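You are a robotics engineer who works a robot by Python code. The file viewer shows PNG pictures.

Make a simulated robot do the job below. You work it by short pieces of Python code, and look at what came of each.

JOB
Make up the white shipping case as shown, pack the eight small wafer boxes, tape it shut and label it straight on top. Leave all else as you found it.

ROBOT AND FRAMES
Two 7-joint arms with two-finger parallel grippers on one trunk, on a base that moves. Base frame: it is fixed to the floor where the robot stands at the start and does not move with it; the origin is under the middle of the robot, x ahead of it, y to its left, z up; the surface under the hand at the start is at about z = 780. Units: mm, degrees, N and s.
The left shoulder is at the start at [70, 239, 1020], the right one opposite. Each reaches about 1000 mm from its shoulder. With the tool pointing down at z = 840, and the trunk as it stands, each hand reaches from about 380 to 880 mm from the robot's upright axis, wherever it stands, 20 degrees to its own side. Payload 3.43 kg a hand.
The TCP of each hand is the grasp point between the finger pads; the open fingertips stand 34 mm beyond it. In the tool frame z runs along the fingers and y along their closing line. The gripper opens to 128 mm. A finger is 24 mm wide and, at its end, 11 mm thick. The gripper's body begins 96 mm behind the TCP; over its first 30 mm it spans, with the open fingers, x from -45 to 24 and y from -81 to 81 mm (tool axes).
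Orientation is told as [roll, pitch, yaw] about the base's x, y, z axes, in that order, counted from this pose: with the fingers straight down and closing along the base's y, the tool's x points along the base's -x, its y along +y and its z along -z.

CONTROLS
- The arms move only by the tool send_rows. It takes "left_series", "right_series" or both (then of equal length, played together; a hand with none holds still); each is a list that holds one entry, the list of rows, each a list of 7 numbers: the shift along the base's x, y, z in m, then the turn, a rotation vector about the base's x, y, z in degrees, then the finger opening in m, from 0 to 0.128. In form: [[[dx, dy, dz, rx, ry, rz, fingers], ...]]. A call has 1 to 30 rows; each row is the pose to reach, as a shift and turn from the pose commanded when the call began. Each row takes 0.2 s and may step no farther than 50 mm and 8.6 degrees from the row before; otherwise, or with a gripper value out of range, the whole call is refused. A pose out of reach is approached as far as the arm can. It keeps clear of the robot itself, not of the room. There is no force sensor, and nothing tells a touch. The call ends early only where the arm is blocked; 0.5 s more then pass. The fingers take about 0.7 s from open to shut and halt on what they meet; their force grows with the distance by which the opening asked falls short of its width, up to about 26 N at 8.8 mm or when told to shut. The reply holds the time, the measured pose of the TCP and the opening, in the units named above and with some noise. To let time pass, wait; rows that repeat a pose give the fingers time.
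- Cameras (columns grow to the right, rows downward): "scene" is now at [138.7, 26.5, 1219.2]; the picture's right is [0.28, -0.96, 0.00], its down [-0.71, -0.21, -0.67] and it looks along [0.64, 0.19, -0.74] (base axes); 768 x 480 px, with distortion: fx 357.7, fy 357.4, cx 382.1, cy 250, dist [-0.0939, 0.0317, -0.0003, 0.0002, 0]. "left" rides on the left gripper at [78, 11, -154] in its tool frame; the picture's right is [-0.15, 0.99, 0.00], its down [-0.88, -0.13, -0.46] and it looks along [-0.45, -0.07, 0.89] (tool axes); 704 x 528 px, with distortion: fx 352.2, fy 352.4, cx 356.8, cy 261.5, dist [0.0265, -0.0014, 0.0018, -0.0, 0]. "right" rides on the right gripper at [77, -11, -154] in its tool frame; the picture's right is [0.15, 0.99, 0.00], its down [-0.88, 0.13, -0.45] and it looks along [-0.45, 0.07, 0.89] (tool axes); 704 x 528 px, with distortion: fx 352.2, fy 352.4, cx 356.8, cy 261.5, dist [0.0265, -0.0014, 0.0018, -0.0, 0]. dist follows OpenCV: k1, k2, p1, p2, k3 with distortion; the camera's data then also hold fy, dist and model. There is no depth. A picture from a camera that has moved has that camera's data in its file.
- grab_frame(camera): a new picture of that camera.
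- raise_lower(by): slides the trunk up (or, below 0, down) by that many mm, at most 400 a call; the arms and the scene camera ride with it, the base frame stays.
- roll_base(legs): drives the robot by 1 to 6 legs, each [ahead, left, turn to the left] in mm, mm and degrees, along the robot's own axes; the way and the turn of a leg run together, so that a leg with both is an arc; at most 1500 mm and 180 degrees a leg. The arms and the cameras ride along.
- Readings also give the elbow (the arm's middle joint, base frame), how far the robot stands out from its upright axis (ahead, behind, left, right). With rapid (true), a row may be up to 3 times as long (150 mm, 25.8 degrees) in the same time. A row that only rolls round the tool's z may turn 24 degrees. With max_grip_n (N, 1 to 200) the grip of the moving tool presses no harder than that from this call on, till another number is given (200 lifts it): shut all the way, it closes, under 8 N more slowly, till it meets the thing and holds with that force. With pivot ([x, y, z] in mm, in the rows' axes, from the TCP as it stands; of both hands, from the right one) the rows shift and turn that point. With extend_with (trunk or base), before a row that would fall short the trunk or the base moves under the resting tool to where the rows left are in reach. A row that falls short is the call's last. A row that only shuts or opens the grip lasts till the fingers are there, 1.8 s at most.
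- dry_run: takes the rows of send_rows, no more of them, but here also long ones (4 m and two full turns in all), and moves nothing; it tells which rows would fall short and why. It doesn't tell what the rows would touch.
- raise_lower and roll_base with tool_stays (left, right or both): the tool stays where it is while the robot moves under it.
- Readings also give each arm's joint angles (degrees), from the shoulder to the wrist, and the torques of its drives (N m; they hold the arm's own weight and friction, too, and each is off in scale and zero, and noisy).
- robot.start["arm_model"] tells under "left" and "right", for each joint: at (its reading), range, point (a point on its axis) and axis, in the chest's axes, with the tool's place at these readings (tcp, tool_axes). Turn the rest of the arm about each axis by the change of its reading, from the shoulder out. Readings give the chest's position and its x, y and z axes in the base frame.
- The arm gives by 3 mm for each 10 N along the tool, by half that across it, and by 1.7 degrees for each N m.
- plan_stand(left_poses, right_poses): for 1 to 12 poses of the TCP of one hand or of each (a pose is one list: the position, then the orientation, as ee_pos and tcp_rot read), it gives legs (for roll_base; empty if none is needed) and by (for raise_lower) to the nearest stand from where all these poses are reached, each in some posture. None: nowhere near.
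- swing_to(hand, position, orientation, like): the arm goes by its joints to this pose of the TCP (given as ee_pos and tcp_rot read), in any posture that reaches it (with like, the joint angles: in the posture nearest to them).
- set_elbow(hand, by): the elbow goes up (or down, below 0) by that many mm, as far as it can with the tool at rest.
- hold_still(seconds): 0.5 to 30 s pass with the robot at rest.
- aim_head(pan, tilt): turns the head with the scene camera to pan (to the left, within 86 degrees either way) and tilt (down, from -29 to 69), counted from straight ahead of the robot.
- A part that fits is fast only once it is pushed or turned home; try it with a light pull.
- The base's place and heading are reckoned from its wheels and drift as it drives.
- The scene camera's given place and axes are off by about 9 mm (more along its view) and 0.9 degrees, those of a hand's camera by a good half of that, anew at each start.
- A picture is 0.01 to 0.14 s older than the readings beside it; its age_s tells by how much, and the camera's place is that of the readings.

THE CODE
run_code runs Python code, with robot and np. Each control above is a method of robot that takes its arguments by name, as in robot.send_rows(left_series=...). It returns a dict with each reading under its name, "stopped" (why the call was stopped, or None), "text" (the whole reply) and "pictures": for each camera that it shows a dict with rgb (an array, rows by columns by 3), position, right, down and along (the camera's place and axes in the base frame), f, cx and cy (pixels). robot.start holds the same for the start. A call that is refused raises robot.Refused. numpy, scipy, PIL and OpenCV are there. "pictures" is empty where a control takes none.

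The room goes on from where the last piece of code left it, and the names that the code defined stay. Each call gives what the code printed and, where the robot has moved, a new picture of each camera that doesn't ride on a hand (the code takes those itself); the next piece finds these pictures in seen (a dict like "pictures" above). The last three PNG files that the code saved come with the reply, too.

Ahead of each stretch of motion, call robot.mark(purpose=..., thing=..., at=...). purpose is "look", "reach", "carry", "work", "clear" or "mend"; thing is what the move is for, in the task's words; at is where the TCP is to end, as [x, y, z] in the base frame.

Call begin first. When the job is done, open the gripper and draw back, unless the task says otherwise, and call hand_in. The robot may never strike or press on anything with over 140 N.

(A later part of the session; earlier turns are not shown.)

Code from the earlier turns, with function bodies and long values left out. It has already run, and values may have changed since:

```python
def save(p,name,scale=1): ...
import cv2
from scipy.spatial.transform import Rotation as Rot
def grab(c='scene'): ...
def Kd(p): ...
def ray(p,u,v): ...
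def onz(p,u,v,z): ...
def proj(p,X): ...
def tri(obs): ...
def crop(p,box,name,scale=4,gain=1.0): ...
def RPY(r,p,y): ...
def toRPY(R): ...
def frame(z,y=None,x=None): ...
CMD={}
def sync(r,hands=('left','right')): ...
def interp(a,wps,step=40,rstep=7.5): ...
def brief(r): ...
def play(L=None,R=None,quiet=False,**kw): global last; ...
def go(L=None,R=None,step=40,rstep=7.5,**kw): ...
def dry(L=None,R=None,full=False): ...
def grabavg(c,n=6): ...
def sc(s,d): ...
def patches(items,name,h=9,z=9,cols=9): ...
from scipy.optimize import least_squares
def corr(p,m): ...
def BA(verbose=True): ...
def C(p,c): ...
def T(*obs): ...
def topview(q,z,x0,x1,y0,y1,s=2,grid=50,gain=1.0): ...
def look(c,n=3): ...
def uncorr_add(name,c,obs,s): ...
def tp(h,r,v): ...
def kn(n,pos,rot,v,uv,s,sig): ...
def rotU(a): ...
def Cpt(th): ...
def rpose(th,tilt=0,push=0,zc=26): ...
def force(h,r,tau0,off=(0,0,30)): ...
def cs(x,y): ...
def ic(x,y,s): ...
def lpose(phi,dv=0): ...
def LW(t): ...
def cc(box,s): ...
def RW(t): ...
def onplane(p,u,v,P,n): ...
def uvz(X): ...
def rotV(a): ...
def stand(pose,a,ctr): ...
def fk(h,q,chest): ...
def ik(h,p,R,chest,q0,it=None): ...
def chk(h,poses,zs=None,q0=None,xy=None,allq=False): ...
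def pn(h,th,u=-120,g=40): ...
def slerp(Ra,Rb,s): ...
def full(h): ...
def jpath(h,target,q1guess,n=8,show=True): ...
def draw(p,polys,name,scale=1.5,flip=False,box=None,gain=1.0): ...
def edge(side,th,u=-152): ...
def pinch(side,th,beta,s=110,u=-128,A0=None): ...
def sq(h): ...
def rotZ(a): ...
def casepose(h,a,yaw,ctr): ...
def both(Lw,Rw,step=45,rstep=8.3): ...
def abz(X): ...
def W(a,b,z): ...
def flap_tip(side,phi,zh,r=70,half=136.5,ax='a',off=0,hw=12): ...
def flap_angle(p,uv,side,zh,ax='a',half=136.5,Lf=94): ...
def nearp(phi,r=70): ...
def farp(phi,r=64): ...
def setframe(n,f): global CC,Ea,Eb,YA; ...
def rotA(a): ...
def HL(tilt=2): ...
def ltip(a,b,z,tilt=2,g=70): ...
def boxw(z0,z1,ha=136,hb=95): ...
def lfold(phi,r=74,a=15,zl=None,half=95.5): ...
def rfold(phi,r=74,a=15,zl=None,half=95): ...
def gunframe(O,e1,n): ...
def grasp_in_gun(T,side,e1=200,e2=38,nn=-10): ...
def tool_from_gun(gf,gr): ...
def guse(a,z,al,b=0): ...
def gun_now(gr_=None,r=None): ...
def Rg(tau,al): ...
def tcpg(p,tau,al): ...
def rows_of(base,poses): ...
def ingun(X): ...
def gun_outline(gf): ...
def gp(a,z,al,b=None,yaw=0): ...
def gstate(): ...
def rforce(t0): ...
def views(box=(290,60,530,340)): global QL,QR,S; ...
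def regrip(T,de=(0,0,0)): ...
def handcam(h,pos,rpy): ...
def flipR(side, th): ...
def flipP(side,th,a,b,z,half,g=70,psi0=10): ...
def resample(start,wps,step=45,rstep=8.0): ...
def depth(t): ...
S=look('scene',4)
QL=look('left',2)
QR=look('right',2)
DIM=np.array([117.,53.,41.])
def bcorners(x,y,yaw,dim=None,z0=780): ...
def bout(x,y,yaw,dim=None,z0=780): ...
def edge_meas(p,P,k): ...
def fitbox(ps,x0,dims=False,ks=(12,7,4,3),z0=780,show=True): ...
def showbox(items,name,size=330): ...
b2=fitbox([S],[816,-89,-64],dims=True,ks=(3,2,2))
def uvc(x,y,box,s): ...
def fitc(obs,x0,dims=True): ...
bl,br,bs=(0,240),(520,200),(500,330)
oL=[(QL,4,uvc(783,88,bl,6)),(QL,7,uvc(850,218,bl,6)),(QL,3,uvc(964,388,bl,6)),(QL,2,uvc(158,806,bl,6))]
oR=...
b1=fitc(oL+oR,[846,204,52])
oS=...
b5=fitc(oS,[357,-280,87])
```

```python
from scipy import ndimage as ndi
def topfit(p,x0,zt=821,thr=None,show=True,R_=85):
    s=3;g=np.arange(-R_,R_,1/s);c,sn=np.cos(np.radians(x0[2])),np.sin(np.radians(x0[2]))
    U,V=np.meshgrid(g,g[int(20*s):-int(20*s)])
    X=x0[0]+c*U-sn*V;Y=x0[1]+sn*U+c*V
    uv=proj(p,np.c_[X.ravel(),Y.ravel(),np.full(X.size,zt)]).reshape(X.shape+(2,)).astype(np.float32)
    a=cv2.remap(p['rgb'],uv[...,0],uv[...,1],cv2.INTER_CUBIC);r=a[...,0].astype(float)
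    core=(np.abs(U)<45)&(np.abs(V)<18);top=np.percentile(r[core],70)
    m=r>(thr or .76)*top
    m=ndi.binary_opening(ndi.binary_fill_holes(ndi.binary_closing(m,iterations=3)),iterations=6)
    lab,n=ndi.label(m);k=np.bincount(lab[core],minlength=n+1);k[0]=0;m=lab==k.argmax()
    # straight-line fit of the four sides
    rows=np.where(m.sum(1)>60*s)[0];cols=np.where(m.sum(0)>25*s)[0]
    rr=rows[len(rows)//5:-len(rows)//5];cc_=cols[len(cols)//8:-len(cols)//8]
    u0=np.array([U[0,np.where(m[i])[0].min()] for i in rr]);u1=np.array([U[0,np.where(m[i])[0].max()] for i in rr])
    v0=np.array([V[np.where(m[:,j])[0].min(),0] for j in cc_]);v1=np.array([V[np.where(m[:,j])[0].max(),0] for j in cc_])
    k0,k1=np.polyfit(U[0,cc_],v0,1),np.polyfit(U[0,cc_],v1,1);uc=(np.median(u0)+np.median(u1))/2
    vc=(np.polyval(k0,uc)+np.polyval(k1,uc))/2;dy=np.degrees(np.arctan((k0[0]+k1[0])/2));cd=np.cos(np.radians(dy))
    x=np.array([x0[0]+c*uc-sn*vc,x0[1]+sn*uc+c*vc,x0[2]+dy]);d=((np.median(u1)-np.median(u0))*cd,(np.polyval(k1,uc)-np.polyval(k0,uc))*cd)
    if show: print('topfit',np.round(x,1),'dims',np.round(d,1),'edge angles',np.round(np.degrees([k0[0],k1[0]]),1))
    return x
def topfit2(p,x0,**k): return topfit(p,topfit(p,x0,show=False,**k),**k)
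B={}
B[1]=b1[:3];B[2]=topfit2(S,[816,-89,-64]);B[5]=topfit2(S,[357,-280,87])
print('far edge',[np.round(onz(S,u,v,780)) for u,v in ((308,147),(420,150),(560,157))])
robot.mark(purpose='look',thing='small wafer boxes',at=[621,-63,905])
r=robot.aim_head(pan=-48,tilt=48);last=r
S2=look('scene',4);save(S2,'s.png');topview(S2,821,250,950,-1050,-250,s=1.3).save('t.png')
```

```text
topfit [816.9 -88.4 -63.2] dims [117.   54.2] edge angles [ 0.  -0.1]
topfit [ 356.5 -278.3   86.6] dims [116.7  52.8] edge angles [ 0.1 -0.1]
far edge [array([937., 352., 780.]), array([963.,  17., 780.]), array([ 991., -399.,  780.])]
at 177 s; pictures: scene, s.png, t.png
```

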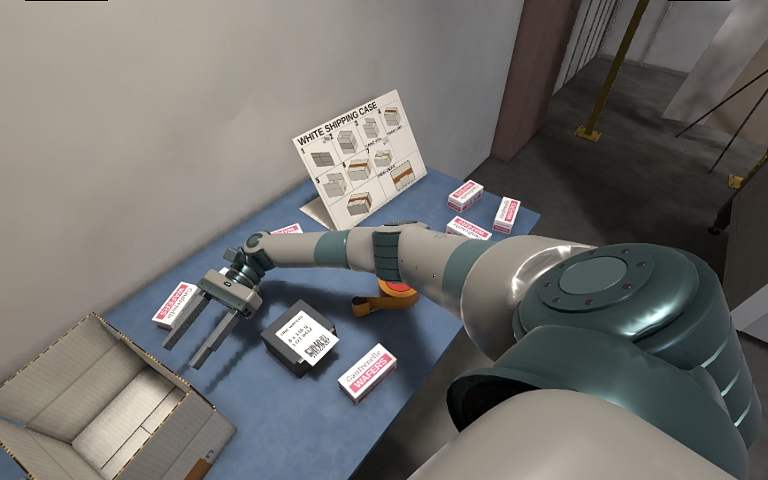

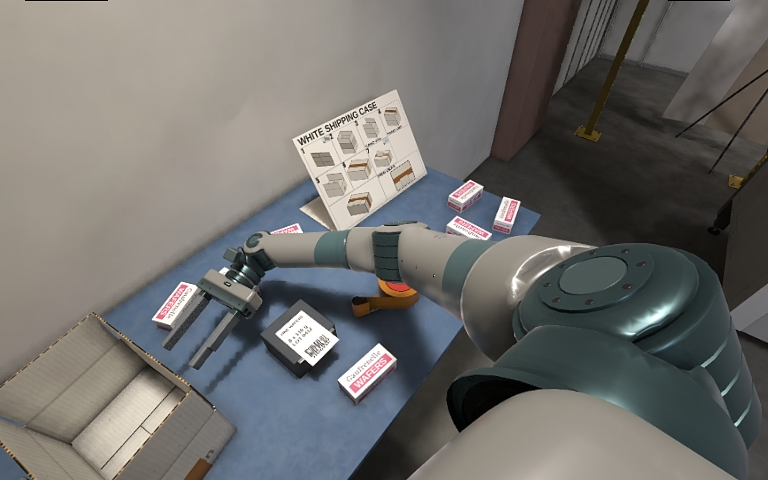

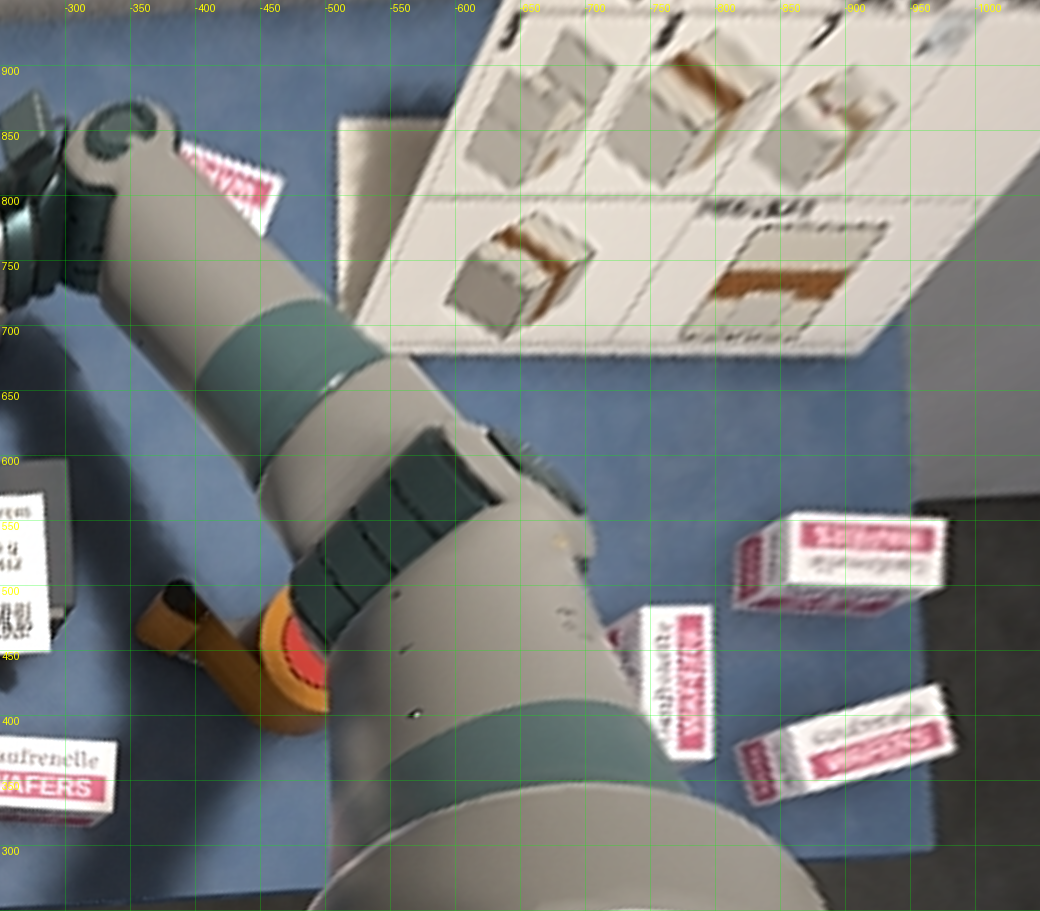

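```python
B[6]=np.array([425.,-770,0]);B[7]=topfit2(S2,[527,-918,88],thr=.88);B[8]=topfit2(S2,[381,-922,108],thr=.88)
B[3]=np.array([760.,-222,0]);B[4]=np.array([808.,-405,70.])
print(topfit2(S2,B[5]))
def gpose(x,y,z,psi,beta,g):
    R=RPY(0,beta,psi);return (np.array([x,y,z],float)-R.apply([0,0,20]),R,g)
def psi_of(yaw,near): 
    p=yaw-90;return p+180*np.round((near-p)/180)
def slot(a,z,beta,g=0,b=0): P=W(a,b,z);return gpose(P[0],P[1],z,YA,beta,g)
PLAN={1:('left',87,815,-20,-38),2:('right',29,815,-12,27),3:('right',-29,815,10,-90),5:('right',-87,815,25,0),4:('right',87,856,-15,-20),6:('right',29,856,-5,-90),7:('right',-29,856,0,0),8:('right',-87,856,12,18)}
for zs_ in (1200,1250):
  for k,(h,a,z,be,ps) in PLAN.items():
    x=B[k];ps=psi_of(x[2],ps)
    poses=[gpose(x[0],x[1],900,ps,be,128),gpose(x[0],x[1],807,ps,be,128),slot(a,1055,be),slot(a,z,be)]
    print(k,end=' ');chk(h,poses,[zs_],q0=[50,60,-80,70,100,-65,0],xy=[5,-130] if k>6 else [5,0])
print([l for l in last['text'].split('\n') if 'stands' in l or 'travel' in l])
print([np.round(onz(S,u,v,40)) for u,v in ((320,428),(655,445),(385,425),(440,430))])
```

```text
topfit [ 526.6 -915.5   87.7] dims [116.   52.2] edge angles [-0.4  0.3]
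topfit [ 382.  -919.9  105.5] dims [117.7  51.5] edge angles [ 0. -0.]
topfit [ 355.7 -279.1   86.7] dims [116.7  53.1] edge angles [ 0.1 -0.1]
[ 355.7  -279.09   86.66]
1 left 1200 ['47', '45', '34', '41'] [  85.   26. -106.   99.   62.  -73.   94.] [ 468.  398. 1157.]
2 right 1200 ['36', '34', '27', '26'] [  81.    3. -100.   86.   70.  -76.   74.] [ 495. -234. 1132.]
3 right 1200 ['38', '44', '23', '23'] [  84.    0. -103.   77.   96.  -81.   63.] [ 497. -212. 1148.]
5 right 1200 ['16', '21', '23', '22'] [  84.   -1. -106.   74.  111.  -85.   59.] [ 496. -203. 1147.]
4 right 1200 ['38', '47', '24', '24'] [ 84.   1. -97.  77.  72. -76.  67.] [ 497. -216. 1153.]
6 right 1200 ['33', '46', '25', '25'] [  87.    2. -100.   81.   84.  -78.   68.] [ 499. -222. 1172.]
7 right 1200 ['28', '40', '9', '9'] [ 81. -14. -93.  68.  83. -86.  69.] [ 475. -237. 1139.]
8 right 1200 ['22', '36', '9', '9'] [ 82. -14. -95.  69.  95. -89.  69.] [ 476. -239. 1141.]
1 left 1250 ['47', '39', '37', '42'] [  79.   25. -105.   96.   57.  -72.   93.] [ 463.  393. 1167.]
2 right 1250 ['36', '32', '27', '26'] [ 75.   3. -99.  83.  65. -75.  72.] [ 485. -231. 1137.]
3 right 1250 ['43', '47', '24', '23'] [  78.   -0. -102.   74.   90.  -80.   61.] [ 489. -208. 1154.]
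5 right 1250 ['18', '24', '23', '21'] [  78.   -2. -105.   70.  105.  -85.   57.] [ 488. -198. 1154.]
4 right 1250 ['41', '50', '24', '24'] [ 78.   1. -96.  75.  66. -75.  66.] [ 490. -212. 1159.]
6 right 1250 ['40', '52', '25', '24'] [ 81.   1. -99.  79.  78. -77.  67.] [ 494. -219. 1177.]
7 right 1250 ['33', '42', '9', '9'] [ 75. -14. -92.  65.  77. -85.  67.] [ 465. -234. 1147.]
8 right 1250 ['29', '42', '10', '9'] [ 76. -14. -94.  66.  89. -88.  67.] [ 466. -236. 1149.]
['trunk travel left (down, up): [-800.0, 140.0]', 'stands out: [726.0, 299.0, 650.0, 488.0]']
[array([252., 280.,  40.]), array([ 337., -975.,   40.]), array([296.,  39.,  40.]), array([ 304., -167.,   40.])]
at 177 s; pictures: none, as the robot has not moved
```

```python
import itertools
def grid(xs,ys,zs): return np.array(list(itertools.product(xs,ys,zs)),float)
def handpts(h,g):
    g=np.clip(g,0,128);cy=11 if h=='left' else -11
    P=[grid([-12,12],[g/2,g/2+11,-g/2,-g/2-11],[34,20,5]),grid([-12,12],[g/2,g/2+17,-g/2,-g/2-17],np.linspace(-96,-5,6)),
       grid([-45,-22,0,24],np.linspace(-81,81,9),[-96,-112,-126,-150]),grid([55,80,105],[cy-25,cy,cy+25],[-135,-160,-185])]
    t=np.linspace(0,2*np.pi,12,endpoint=False)
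    P+=[np.c_[48*np.cos(t),48*np.sin(t),np.full(12,z)] for z in (-165,-200,-236,-280)]
    return np.concatenate(P)
def dbox(P,c,yaw,half):
    Q=np.abs(rotZ(-yaw).apply(P-np.array(c,float)))-np.array(half,float)
    return np.linalg.norm(np.maximum(Q,0),axis=1)+np.minimum(Q.max(1),0)
def obstacles(skip=(),ztop=997):
    zc,hz=(780+ztop)/2,(ztop-780)/2
    O={'caseL':(W(0,95.3,zc),YA,(140,1.7,hz)),'caseR':(W(0,-95.3,zc),YA,(140,1.7,hz)),'caseF':(W(135.5,0,zc),YA,(4,97,hz)),'caseN':(W(-135.5,0,zc),YA,(4,97,hz)),
       'disp':([502,-238,818],3,(73,63,38)),'table':([600,-300,760],3,(330,680,20)),'wall':([1060,0,1200],4,(100,1500,600)),'sheet':([790,-725,920],0,(110,195,140)),'gun':([480,-520,806],103,(165,70,27))}
    for k,x in B.items():
        if k not in PACKED: O['b%d'%k]=([x[0],x[1],800.5],x[2],(58.5,26.5,20.5))
    return {k:v for k,v in O.items() if k not in skip}
PACKED=set()
def clear(h,rows,skip=(),held=None,ztop=997,dz=0,lim=45):
    O=obstacles(skip,ztop);best={}
    st=[list(CMD[h])]+[list(x) for x in rows] if dz==0 else [list(x) for x in rows]
    fine=[st[0]]+interp(st[0],[tuple(x) for x in st[1:]],12,3)
    for p,R,g in fine:
        P=handpts(h,117 if held is not None else g)
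        if held is not None: P=np.r_[P,held]
        P=p+R.apply(P)
        for k,o in O.items():
            d=dbox(P,*o).min()
            if d<best.get(k,(1e9,))[0]: best[k]=(round(float(d)),np.round(p))
    print(h,len(rows),'rows',{k:(v[0],list(v[1].astype(int))) for k,v in best.items() if v[0]<lim}.__repr__().replace('np.int64',''))
def heldpts(beta):
    P=grid([-26.5,0,26.5],np.linspace(-58.5,58.5,5),[-27,14])   # box about the grip point, level frame (z up)
    return RPY(0,beta,0).inv().apply(P)+[0,0,20]
from scipy.interpolate import PchipInterpolator
def smooth(start,wps,step=45,rstep=8.0,rw=None):
    """rounded path through position waypoints; orientation slerped between the waypoints that give one"""
    Ps=np.array([start[0]]+[w[0] for w in wps],float);t=np.r_[0,np.cumsum(np.linalg.norm(np.diff(Ps,axis=0),axis=1)+1e-3)]
    f=PchipInterpolator(t,Ps);kn=[(0,start[1])]+[(t[i+1],w[1]) for i,w in enumerate(wps) if w[1] is not None]
    kg=[(0,start[2])]+[(t[i+1],w[2]) for i,w in enumerate(wps) if w[2] is not None]
    out=[]
    for s in np.linspace(0,t[-1],max(8,int(t[-1]/8)))[1:]:
        j=max([i for i in range(len(kn)) if kn[i][0]<s]);
        if j==len(kn)-1: R=kn[j][1]
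        else:
            u=(s-kn[j][0])/(kn[j+1][0]-kn[j][0]);R=Rot.from_rotvec((kn[j+1][1]*kn[j][1].inv()).as_rotvec()*u)*kn[j][1]
        out.append((f(s),R,float(np.interp(s,[k[0] for k in kg],[k[1] for k in kg]))))
    return resample(start,out,step,rstep)
def stretch(start,rows,n):
    fine=[list(start)]+[list(x) for x in rows];out=[]
    for s in np.linspace(0,len(rows),n+1)[1:]:
        i=min(int(s),len(rows)-1);u=s-i;a_,b_=fine[i],fine[i+1]
        out.append([a_[0]+(b_[0]-a_[0])*u,Rot.from_rotvec((b_[1]*a_[1].inv()).as_rotvec()*u)*a_[1],a_[2]+(b_[2]-a_[2])*u])
    return out
def pickpose(k,z=807,g=128):
    h,a,zz,be,ps=PLAN[k];x=B[k];return gpose(x[0],x[1],z,psi_of(x[2],ps),be,g)
tl=pickpose(1,885+70);tr_=pickpose(2,885+70)
Lrows=smooth(CMD['left'],[(np.array([610,320,955.]),None,None),(np.array([760,310,990.]),None,None),tl]);clear('left',Lrows)
Rrows=smooth(CMD['right'],[(np.array([690,-125,960.]),None,None),tr_]);clear('right',Rrows)
clear('left',[tl,pickpose(1)],dz=1,skip=('table',));clear('right',[tr_,pickpose(2)],dz=1,skip=('table',))
n=max(len(Lrows),len(Rrows));Lrows=stretch(CMD['left'],Lrows,n);Rrows=stretch(CMD['right'],Rrows,n)
print(robot.dry_run(left_series=[rows_of(CMD['left'],Lrows)],right_series=[rows_of(CMD['right'],Rrows)])['text'])
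```

```text
left 20 rows {'caseL': (29, [(696), (317), (981)]), 'caseF': (30, [(696), (317), (981)]), 'wall': (32, [(846), (208), (974)])}
right 17 rows {'caseR': (31, [(619), (-63), (906)]), 'disp': (22, [(619), (-63), (906)])}
left 2 rows {'caseF': (32, [(846), (208), (860)]), 'wall': (32, [(846), (208), (826)]), 'b1': (5, [(846), (208), (849)])}
right 2 rows {'b2': (5, [(813), (-90), (849)]), 'b3': (35, [(813), (-90), (827)])}
every row is in reach
at 177 s; pictures: scene
```

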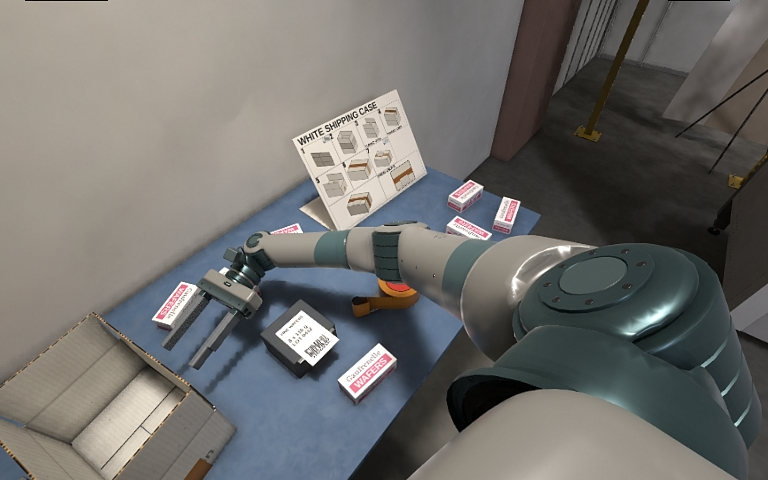

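```python
robot.mark(purpose='reach',thing='small wafer boxes',at=list(np.round(pickpose(1)[0])))
r=robot.aim_head(pan=0,tilt=50);last=r
play(Lrows,Rrows,quiet=True)
r=robot.raise_lower(by=-70);last=r;sync(r);brief(r)
S=look('scene',3);QL=look('left',2);QR=look('right',2)
x1=topfit2(QL,B[1]);x2=topfit2(QR,B[2])
draw(QL,bout(*x1),'l.png',1.2);draw(QR,bout(*x2),'r.png',1.2)
```

```text
t=184.6 stopped=None
 left: [846.4, 204.5, 905.1] [-0.3, -20.3, -37.9] g=127.8 q=[72.8, 23.0, -70.4, 52.2, 74.1, -70.0, -12.2] el=[462.5, 379.2, 1143.4]
   tau=[29.6, 1.08, 7.6, 2.66, 0.15, 0.47, 0.2]  err=[0. 0. 0.]
 right: [812.7, -91.2, 906.0] [-0.1, -11.9, 27.0] g=127.9 q=[81.0, 13.2, -90.2, 53.3, 81.2, -71.2, 14.1] el=[489.9, -306.3, 1183.1]
   tau=[29.64, -0.16, 9.34, 2.49, 0.0, -0.17, 0.65]  err=[0. 0. 0.]
  chest [7.2, 0.2, 1251.2]
topfit [865.4 211.8  43.2] dims [90.8 34.8] edge angles [ 9.9 -5.8]
topfit [830.9 -79.8 -52.7] dims [167.6 115.3] edge angles [2.6 0. ]
at 185 s; pictures: scene, l.png, r.png
```

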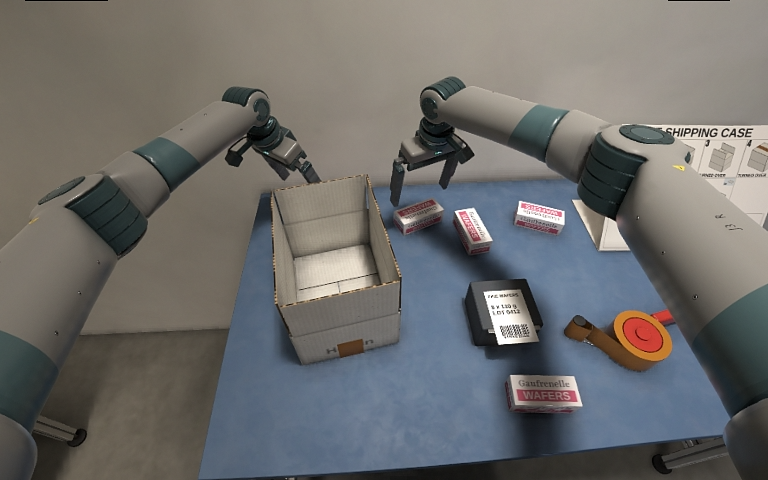

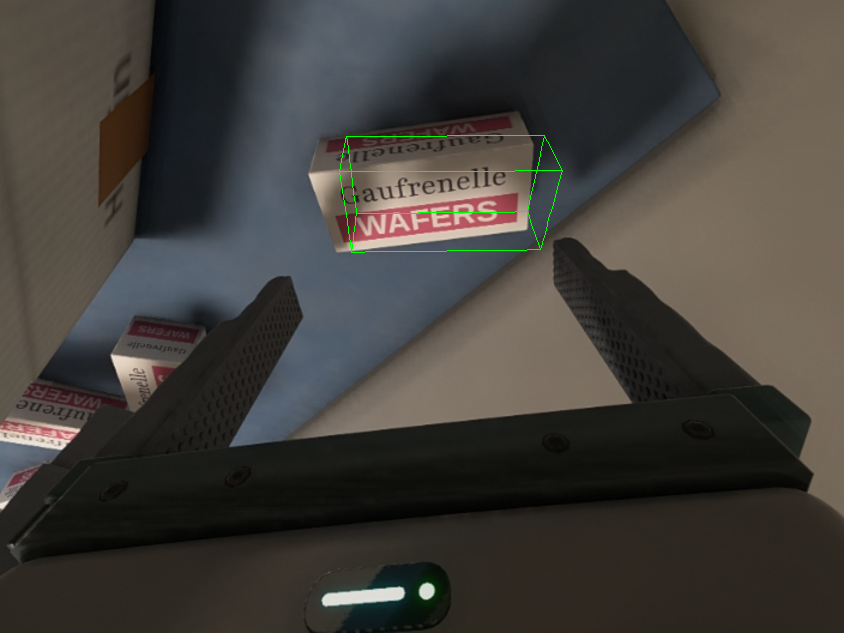

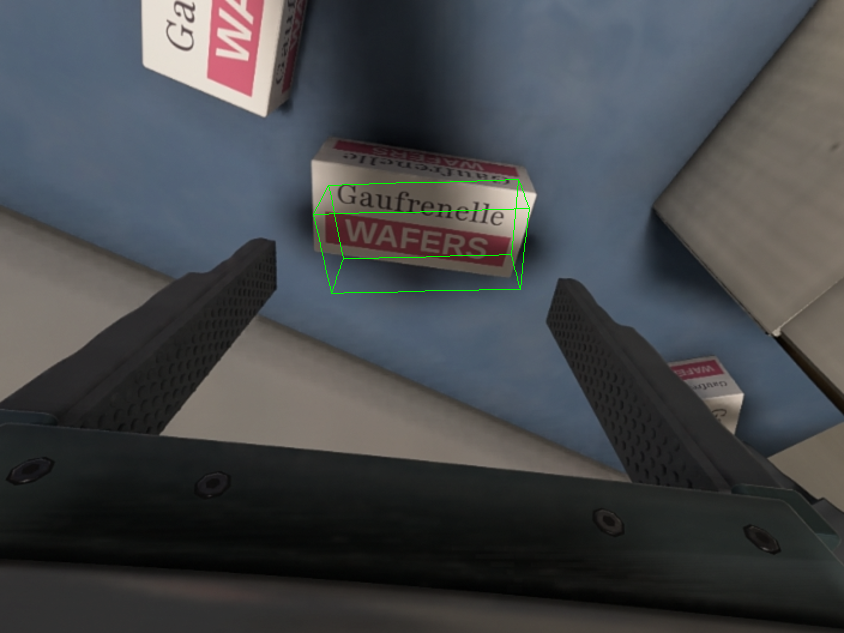

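```python
from scipy.optimize import minimize
def gradfit(p,x0,z0=780,rng=10,ra=5,show=True,dims=False):
    L_=np.log(p['rgb'].astype(float)+12)
    gx=np.stack([ndi.gaussian_filter(L_[...,c],.8,order=(0,1)) for c in range(3)],-1);gy=np.stack([ndi.gaussian_filter(L_[...,c],.8,order=(1,0)) for c in range(3)],-1)
    E=[(4,5),(5,6),(6,7),(7,4)];s=np.linspace(.08,.92,16)[:,None]
    def score(x):
        P=bcorners(x[0],x[1],x[2],np.r_[x[3:5],41] if len(x)>3 else None,z0)
        uv=proj(p,np.concatenate([P[i]+(P[j]-P[i])*s for i,j in E])).reshape(4,-1,2);t=uv[:,-1]-uv[:,0];t/=np.linalg.norm(t,axis=1)[:,None]
        m=uv.astype(np.float32);a=cv2.remap(gx,m[...,0],m[...,1],cv2.INTER_CUBIC);b=cv2.remap(gy,m[...,0],m[...,1],cv2.INTER_CUBIC)
        d=np.linalg.norm(a*t[:,1,None,None]-b*t[:,0,None,None],axis=2)
        return np.sqrt(np.sqrt(d).mean(1)+1e-4).sum()
    c=sorted([(-score(np.array(x0[:3])+d),tuple(d)) for d in itertools.product(np.arange(-rng,rng+.1,1.25),np.arange(-rng,rng+.1,1.25),np.arange(-ra,ra+.1,1.25))])
    x=np.array(x0[:3])+c[0][1]
    nm=lambda x:minimize(lambda v:-score(v),x,method='Nelder-Mead',options=dict(initial_simplex=np.r_[[x],x+np.eye(len(x))*.8],xatol=.02,fatol=1e-5)).x
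    x=nm(x);xd=nm(np.r_[x,117.3,53])
    if show: print('gradfit',np.round(x,1),'free dims',np.round(xd,1))
    return xd[:3] if abs(xd[3]-117.3)<4 and abs(xd[4]-53)<3 else x
x1=gradfit(QL,B[1]);x2=gradfit(QR,B[2]);B[3]=gradfit(S,B[3],rng=14,ra=8);B[4]=gradfit(S,B[4]);x5=gradfit(S,B[5]);gradfit(S,B[2])
showbox([(QL,x1),(QR,x2),(S,B[3]),(S,B[4])],'b.png')
```

```text
gradfit [850.1 207.7  51. ] free dims [850.2 207.7  51.  116.4  53.4]
gradfit [815.9 -92.  -63.3] free dims [816.  -92.  -63.3 117.1  53.6]
gradfit [ 763.1 -217.6   12.5] free dims [ 763.2 -217.6   12.4  118.3   54.2]
gradfit [ 807.4 -403.    69.6] free dims [ 807.2 -402.9   69.7  118.1   55.5]
gradfit [ 356.1 -279.    86.5] free dims [ 356.  -279.    86.7  117.7   54.9]
gradfit [813.1 -90.2 -61.2] free dims [814.4 -90.1 -62.4 118.3  48.8]
at 185 s; pictures: _t.png, b.png
```

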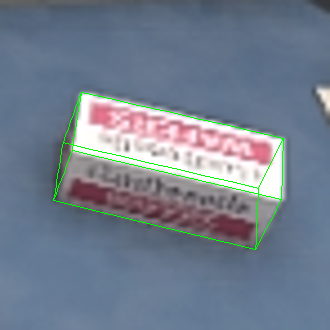

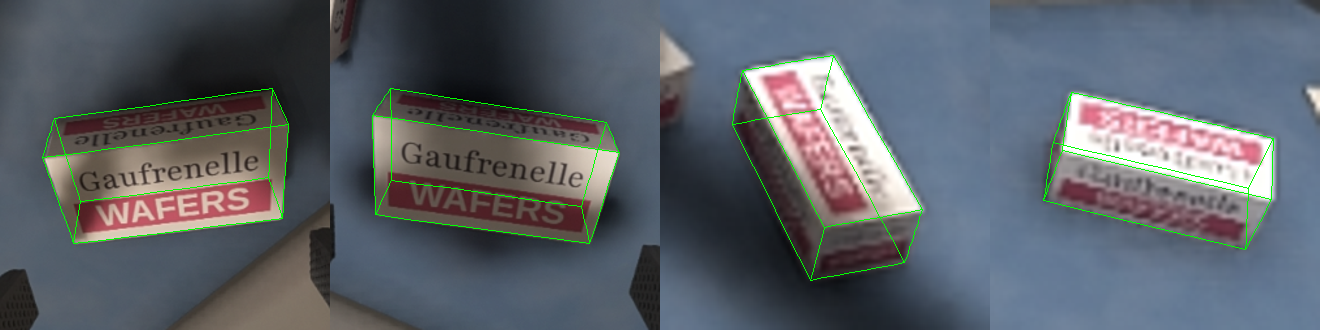

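```python
def fing(h,r=None):
    r=r or last;P=np.array(r[h+'_ee_pos']);R=RPY(*r[h+'_tcp_rot']);g=r[h+'_gripper_width']
    return [P+R.apply([[12,s*g/2,-40],[12,s*g/2,34],[-12,s*g/2,34],[-12,s*g/2,-40]]) for s in (1,-1)]
draw(QL,fing('left'),'l.png',3.2,box=(200,170,520,330),gain=2.2);draw(QR,fing('right'),'r.png',3.2,box=(190,170,510,330),gain=2.2)
```

```text
at 185 s; pictures: l.png, r.png
```

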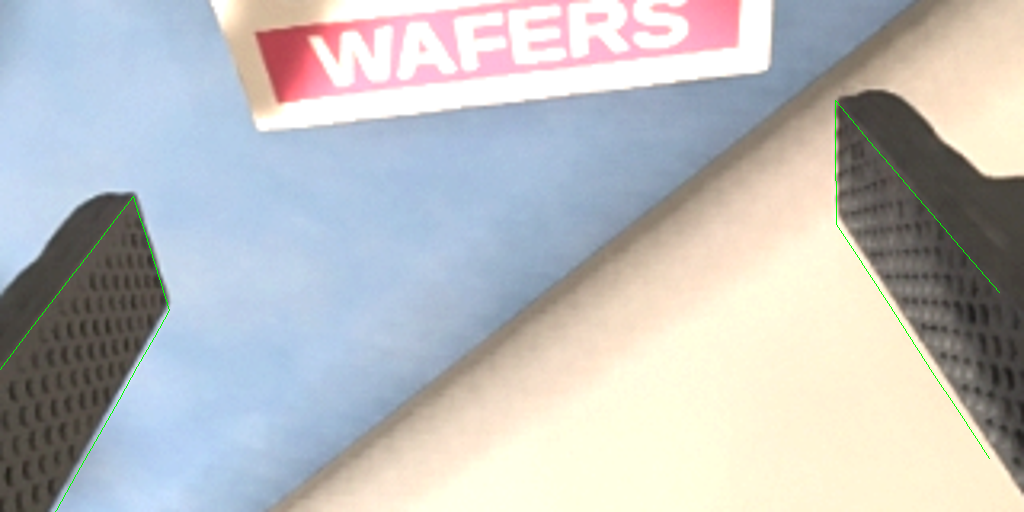

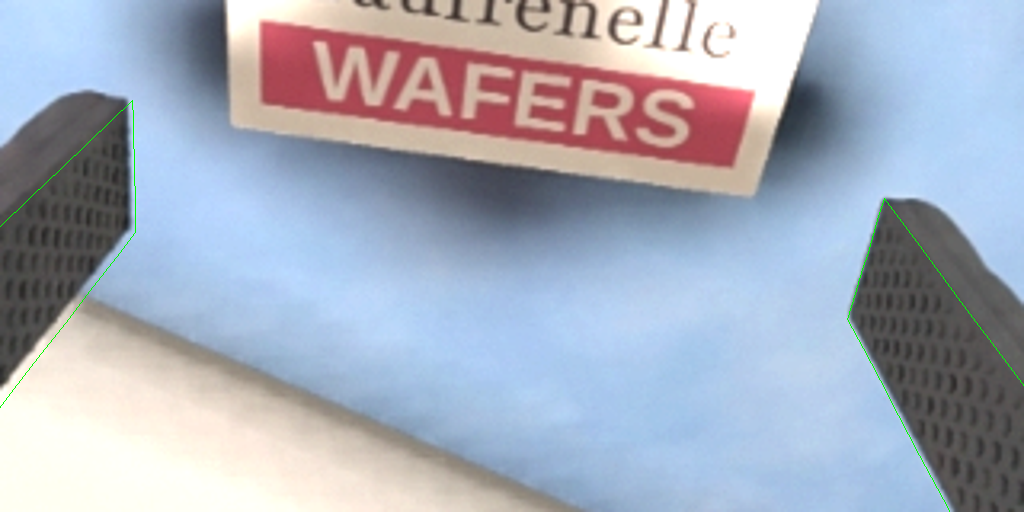

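```python
B[1],B[2]=x1,x2;GB=111.5
def descend(k):
    p=pickpose(k);return [(p[0]+[0,0,42],p[1],128,1),(p[0]+[0,0,12],p[1],128,1),(p[0],p[1],128,1),(p[0],p[1],GB,1)]
go(L=descend(1),R=descend(2),step=48)
QL=look('left',1);QR=look('right',1);save(QL,'l.png');save(QR,'r.png')
gradfit(QL,B[1],rng=4,ra=2.5);gradfit(QR,B[2],rng=4,ra=2.5)
```

```text
t=186.8 stopped=None
 left: [845.1, 212.0, 824.1] [0.1, -19.8, -38.8] g=116.6 q=[67.6, 19.8, -69.6, 43.8, 72.8, -64.0, -18.9] el=[455.6, 357.9, 1100.8]
   tau=[30.52, 2.36, 7.09, 3.69, 0.25, 0.39, 0.22]  err=[ 0.2  0.  -1.7]
 right: [813.5, -92.2, 825.4] [-0.1, -12.0, 26.4] g=116.4 q=[74.5, 10.4, -89.8, 46.1, 78.1, -65.5, 10.9] el=[482.0, -281.6, 1134.3]
   tau=[28.65, -0.48, 8.74, 2.84, 0.36, -0.39, 0.62]  err=[ 1.3  1.7 -1.2]
 left joints allow a turn about the tool's z of: [150.0, -200.0] | right joints allow a turn about the tool's z of: [160.0, -180.0] chest [7.6, 0.2, 1251.2]
gradfit [850.  206.8  51.4] free dims [850.2 207.5  50.8 115.5  53.2]
gradfit [811.2 -95.3 -63.1] free dims [811.3 -95.3 -63.  117.2  53.1]
at 187 s; pictures: scene, l.png, r.png
```

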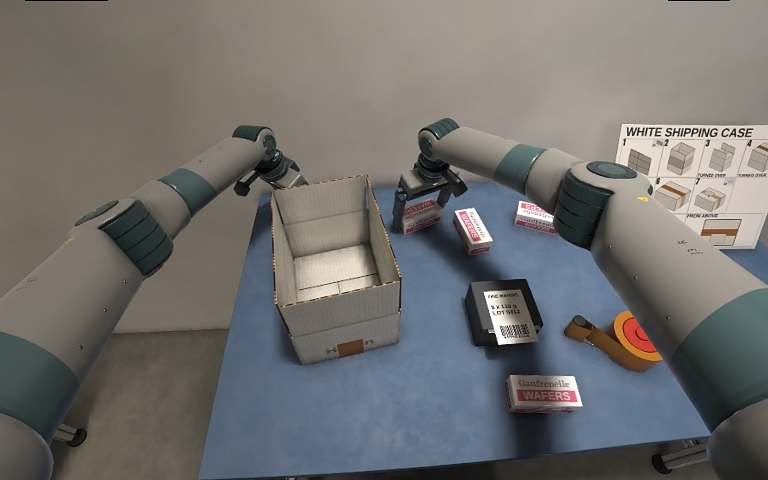

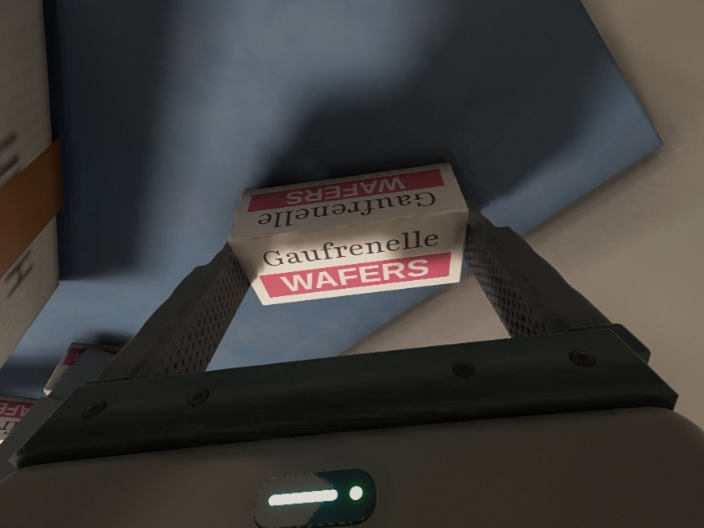

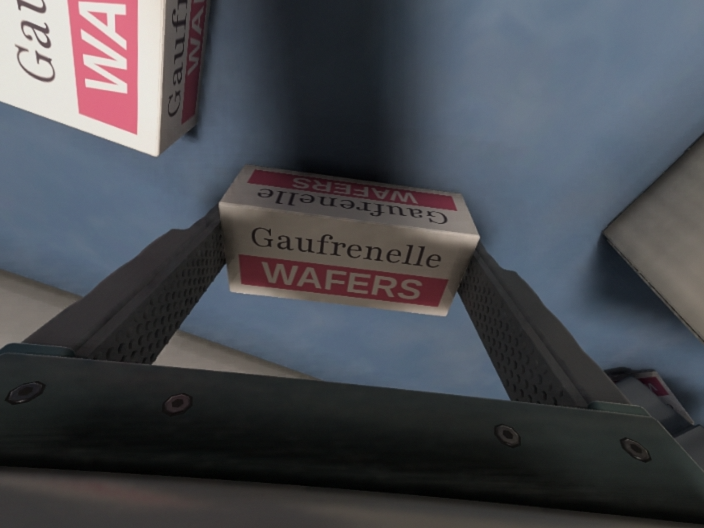

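```python
QR=look('right',3);xx=gradfit(QR,B[2],rng=4,ra=2.5)
draw(QR,bout(*B[2])+fing('right'),'l.png',2.6,box=(170,130,540,350),gain=1.6);draw(QR,bout(*xx),'r.png',2.6,box=(170,130,540,350),gain=1.6)
print(QR['position'],last['right_ee_pos'])
```

```text
gradfit [811.2 -95.3 -63.1] free dims [811.3 -95.3 -63.  117.2  53. ]
[ 721.35 -145.39  952.82] [813.5, -92.2, 825.4]
at 187 s; pictures: l.png, r.png
```

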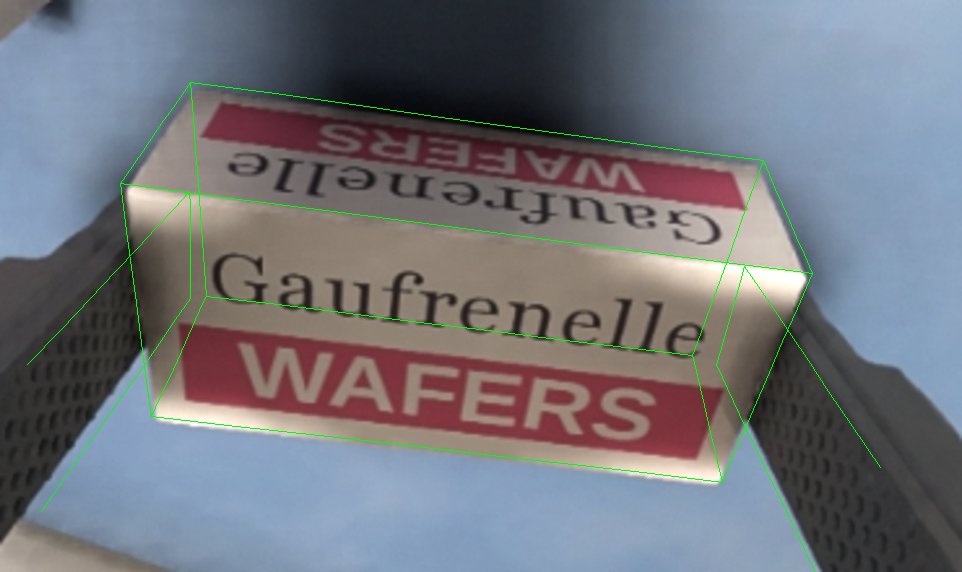

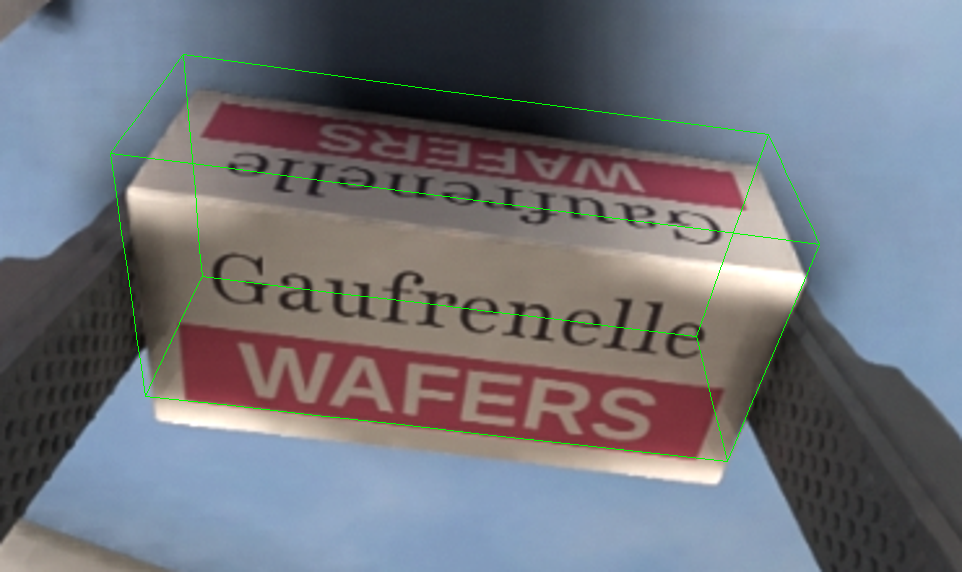

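```python
def slotpose(k,z=None,g=GB):
    h,a,zz,be,ps=PLAN[k];return slot(a,zz if z is None else z,be,g)
PACKED|={1,2}
robot.mark(purpose='carry',thing='small wafer box',at=list(np.round(slotpose(1)[0])))
p0=CMD['left'];t1=slotpose(1,1045)
Lrows=smooth(p0,[(p0[0]+[0,0,70],p0[1],None),(p0[0]+[-25,-8,195],None,None),(np.array([740,160,1080.]),None,None),t1]);clear('left',Lrows,held=heldpts(-20),skip=('table',))
p0=CMD['right'];wait2=slot(70,1045,-12,GB,b=-235)
Rrows=smooth(p0,[(p0[0]+[0,0,70],p0[1],None),(p0[0]+[-40,-10,190],None,None),wait2]);clear('right',Rrows,held=heldpts(-12),skip=('table',))
n=max(len(Lrows),len(Rrows));Lrows=stretch(CMD['left'],Lrows,n);Rrows=stretch(CMD['right'],Rrows,n)
clear('left',[t1,slotpose(1)],held=heldpts(-20),dz=1)
play(Lrows,Rrows)
S=look('scene',3);QL=look('left',2)
ol=boxw(786,902,134,94)+boxw(997,997,135.5,95.3)[:1]
def slotout(a,z0=786.4): P=W(a,0,0);return bout(P[0],P[1],YA+90,None,z0)
draw(QL,ol+slotout(87),'l.png',1.4,gain=1.3);draw(S,ol,'s.png',3,box=(230,100,500,380))
```

```text
left 10 rows {'caseL': (38, [(720), (149), (1079)]), 'caseR': (39, [(661), (114), (1064)]), 'caseF': (25, [(669), (119), (1067)]), 'wall': (36, [(845), (212), (877)])}
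right 7 rows {'b3': (23, [(812), (-94), (827)])}
left 2 rows {'caseL': (13, [(661), (114), (834)]), 'caseR': (13, [(661), (114), (834)]), 'caseF': (18, [(661), (114), (1041)]), 'table': (8, [(661), (114), (834)])}
t=189.6 stopped=None
 left: [662.5, 115.0, 1060.6] [0.4, -19.6, 12.8] g=116.6 q=[83.0, 26.7, -74.4, 103.5, 66.3, -102.4, 83.8] el=[462.8, 403.2, 1214.7]
   tau=[26.26, 0.58, 10.49, 1.11, -0.32, 0.06, 0.24]  err=[ 1.2  0.6 -3.2]
 right: [701.5, -117.9, 1061.8] [0.2, -12.0, 12.9] g=116.4 q=[93.7, 28.2, -88.5, 90.6, 84.0, -85.1, 49.8] el=[462.2, -413.2, 1276.5]
   tau=[27.83, 1.19, 12.74, 1.38, -0.2, -0.37, 0.67]  err=[ 2.1  0.  -2.8]
 left joints allow a turn about the tool's z of: [260.0, -90.0] | right joints allow a turn about the tool's z of: [120.0, -220.0] chest [7.4, 0.1, 1250.3]
at 190 s; pictures: scene, l.png, s.png
```

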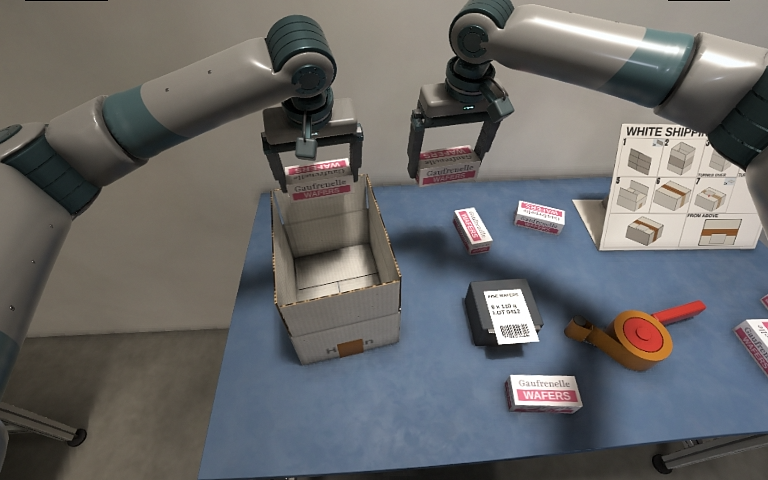

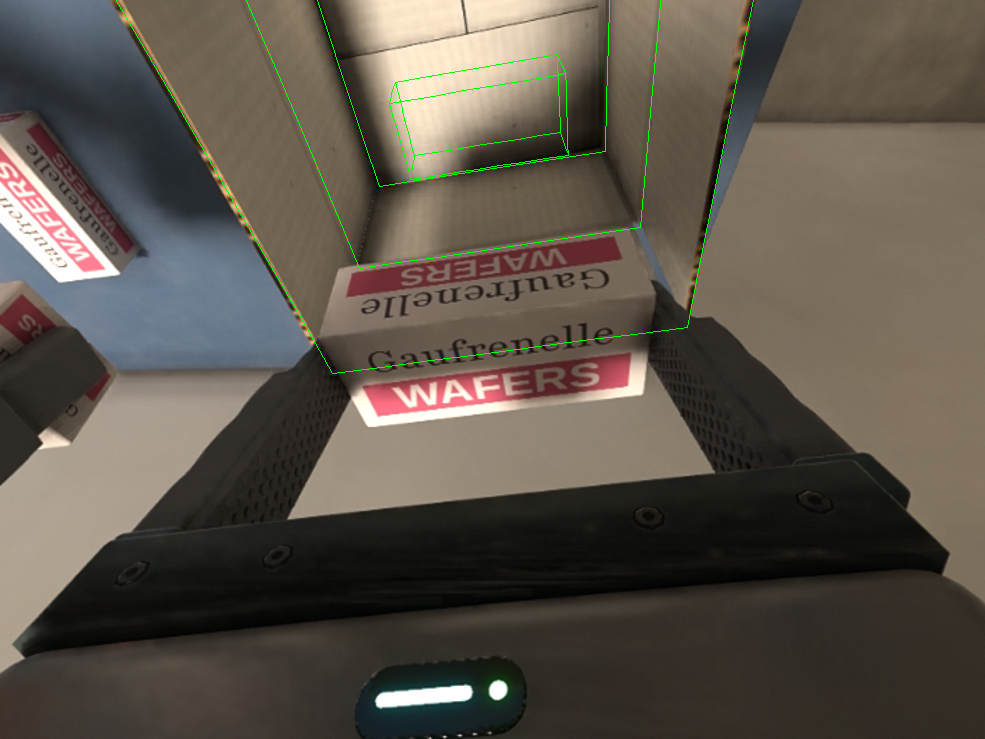

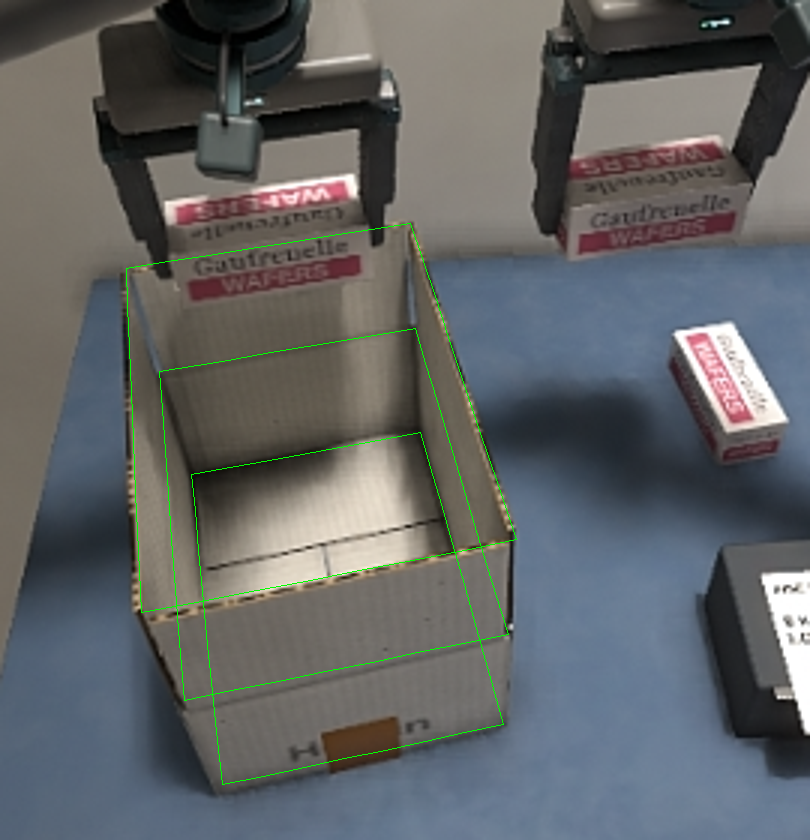

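```python
def lower(k,z=None):
    p=slotpose(k,z);return [(p[0]+[0,0,22],p[1],GB),(p[0]+[0,0,5],p[1],GB,1),(p[0],p[1],GB,1)]
go(L=lower(1,816),step=48)
QL=look('left',1);draw(QL,ol+slotout(87),'l.png',1.2,gain=1.5)
go(L=[(None,None,128,1)],quiet=True)
QL=look('left',1);draw(QL,ol+slotout(87),'r.png',1.2,gain=1.5)
```

```text
t=192.1 stopped=None
 left: [660.4, 114.4, 835.3] [0.4, -19.6, 12.7] g=116.6 q=[66.2, 26.2, -84.9, 96.5, 48.4, -85.0, 84.2] el=[436.0, 401.4, 1091.1]
   tau=[25.3, 1.49, 10.12, 2.94, -0.34, 0.15, 0.19]  err=[-0.9 -0.   0.5]
 right: [699.9, -119.2, 1063.1] [0.2, -12.1, 12.9] g=116.4 q=[93.9, 28.3, -88.4, 90.7, 84.1, -85.2, 49.8] el=[462.3, -412.9, 1278.7]
   tau=[26.43, 0.12, 12.95, 1.2, -0.11, -0.36, 0.81]  err=[ 0.5 -1.3 -1.5]
 left joints allow a turn about the tool's z of: [280.0, -150.0] chest [6.5, -1.3, 1248.2]
at 193 s; pictures: scene, l.png, r.png
```

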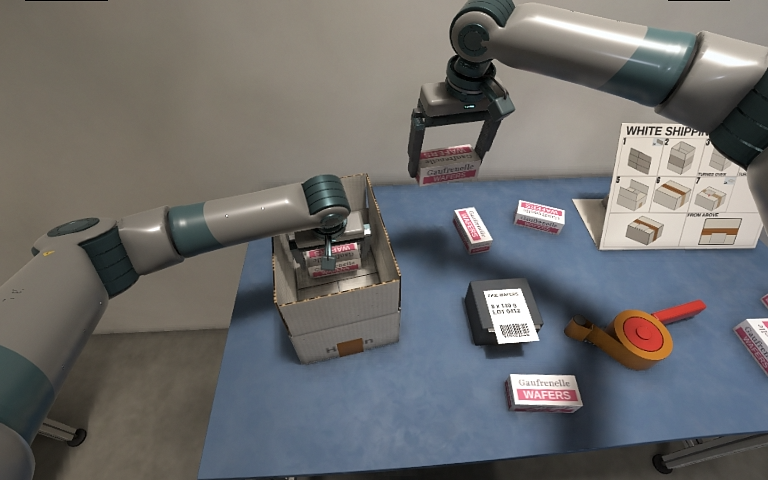

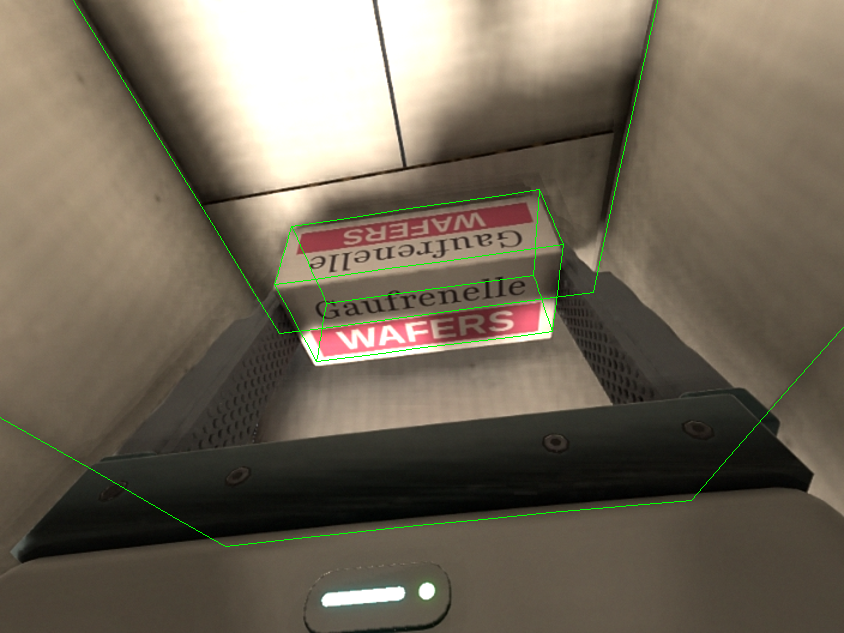

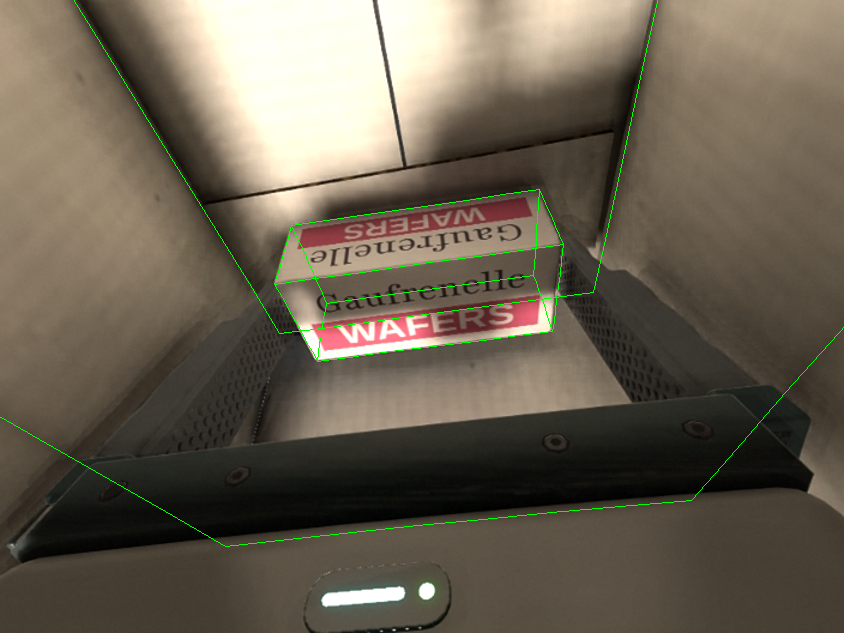

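```python
robot.mark(purpose='carry',thing='small wafer box',at=list(np.round(slotpose(2)[0])))
p0=CMD['left'];parkL=(W(-80,340,1070),RPY(0,-12,YA-90),128)
Lrows=smooth(p0,[(p0[0]+[0,0,120],p0[1],None),(p0[0]+[0,0,205],p0[1],None),(W(55,70,1078),None,None),parkL]);clear('left',Lrows)
Rm=smooth(CMD['right'],[(W(40,-100,1075),None,None),slotpose(2,1045)]);clear('right',Rm,held=heldpts(-12))
Rrows=[list(CMD['right'])]*(len(Lrows)-len(Rm)-1)+stretch(CMD['right'],Rm,len(Rm)+1)
print([round(abz(l[0])[1]-abz(r_[0])[1]) for l,r_ in zip(Lrows,Rrows)])
clear('right',[slotpose(2,1045),slotpose(2,813.5)],held=heldpts(-12),dz=1)
play(Lrows,Rrows)
QR=look('right',2);draw(QR,ol+slotout(87)+slotout(29),'r.png',1.3,gain=1.3)
```

```text
left 16 rows {'caseL': (13, [(661), (114), (992)]), 'caseR': (13, [(661), (114), (992)]), 'caseF': (28, [(660), (116), (1031)]), 'table': (19, [(661), (114), (835)])}
right 6 rows {'caseL': (40, [(607), (102), (1065)]), 'caseR': (26, [(618), (75), (1069)])}
[235, 235, 235, 235, 239, 268, 304, 333, 362, 358, 353, 351, 348, 344, 343, 340]
right 2 rows {'caseL': (13, [(607), (102), (833)]), 'caseR': (13, [(607), (102), (833)]), 'caseN': (15, [(607), (102), (833)]), 'table': (6, [(607), (102), (833)])}
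t=196.9 stopped=None
 left: [426.7, 412.6, 1068.5] [0.1, -11.9, -77.1] g=127.9 q=[74.5, 83.6, -64.5, 127.0, 100.9, -89.0, -33.4] el=[147.4, 661.9, 1244.1]
   tau=[9.79, 5.87, 9.04, -0.28, 0.12, 0.23, 0.27]  err=[-3.1  2.1 -1.5]
 right: [607.1, 105.9, 1062.7] [-0.1, -12.2, 12.8] g=116.4 q=[93.7, 4.7, -88.2, 90.5, 82.0, -88.3, 73.1] el=[499.5, -241.4, 1281.9]
   tau=[26.36, 1.22, 11.83, 1.39, -0.25, -0.37, 0.72]  err=[-0.3  3.7 -1.9]
 left joints allow a turn about the tool's z of: [130.0, -200.0] | right joints allow a turn about the tool's z of: [100.0, -240.0] chest [3.9, 3.2, 1252.0]
at 197 s; pictures: scene, r.png
```

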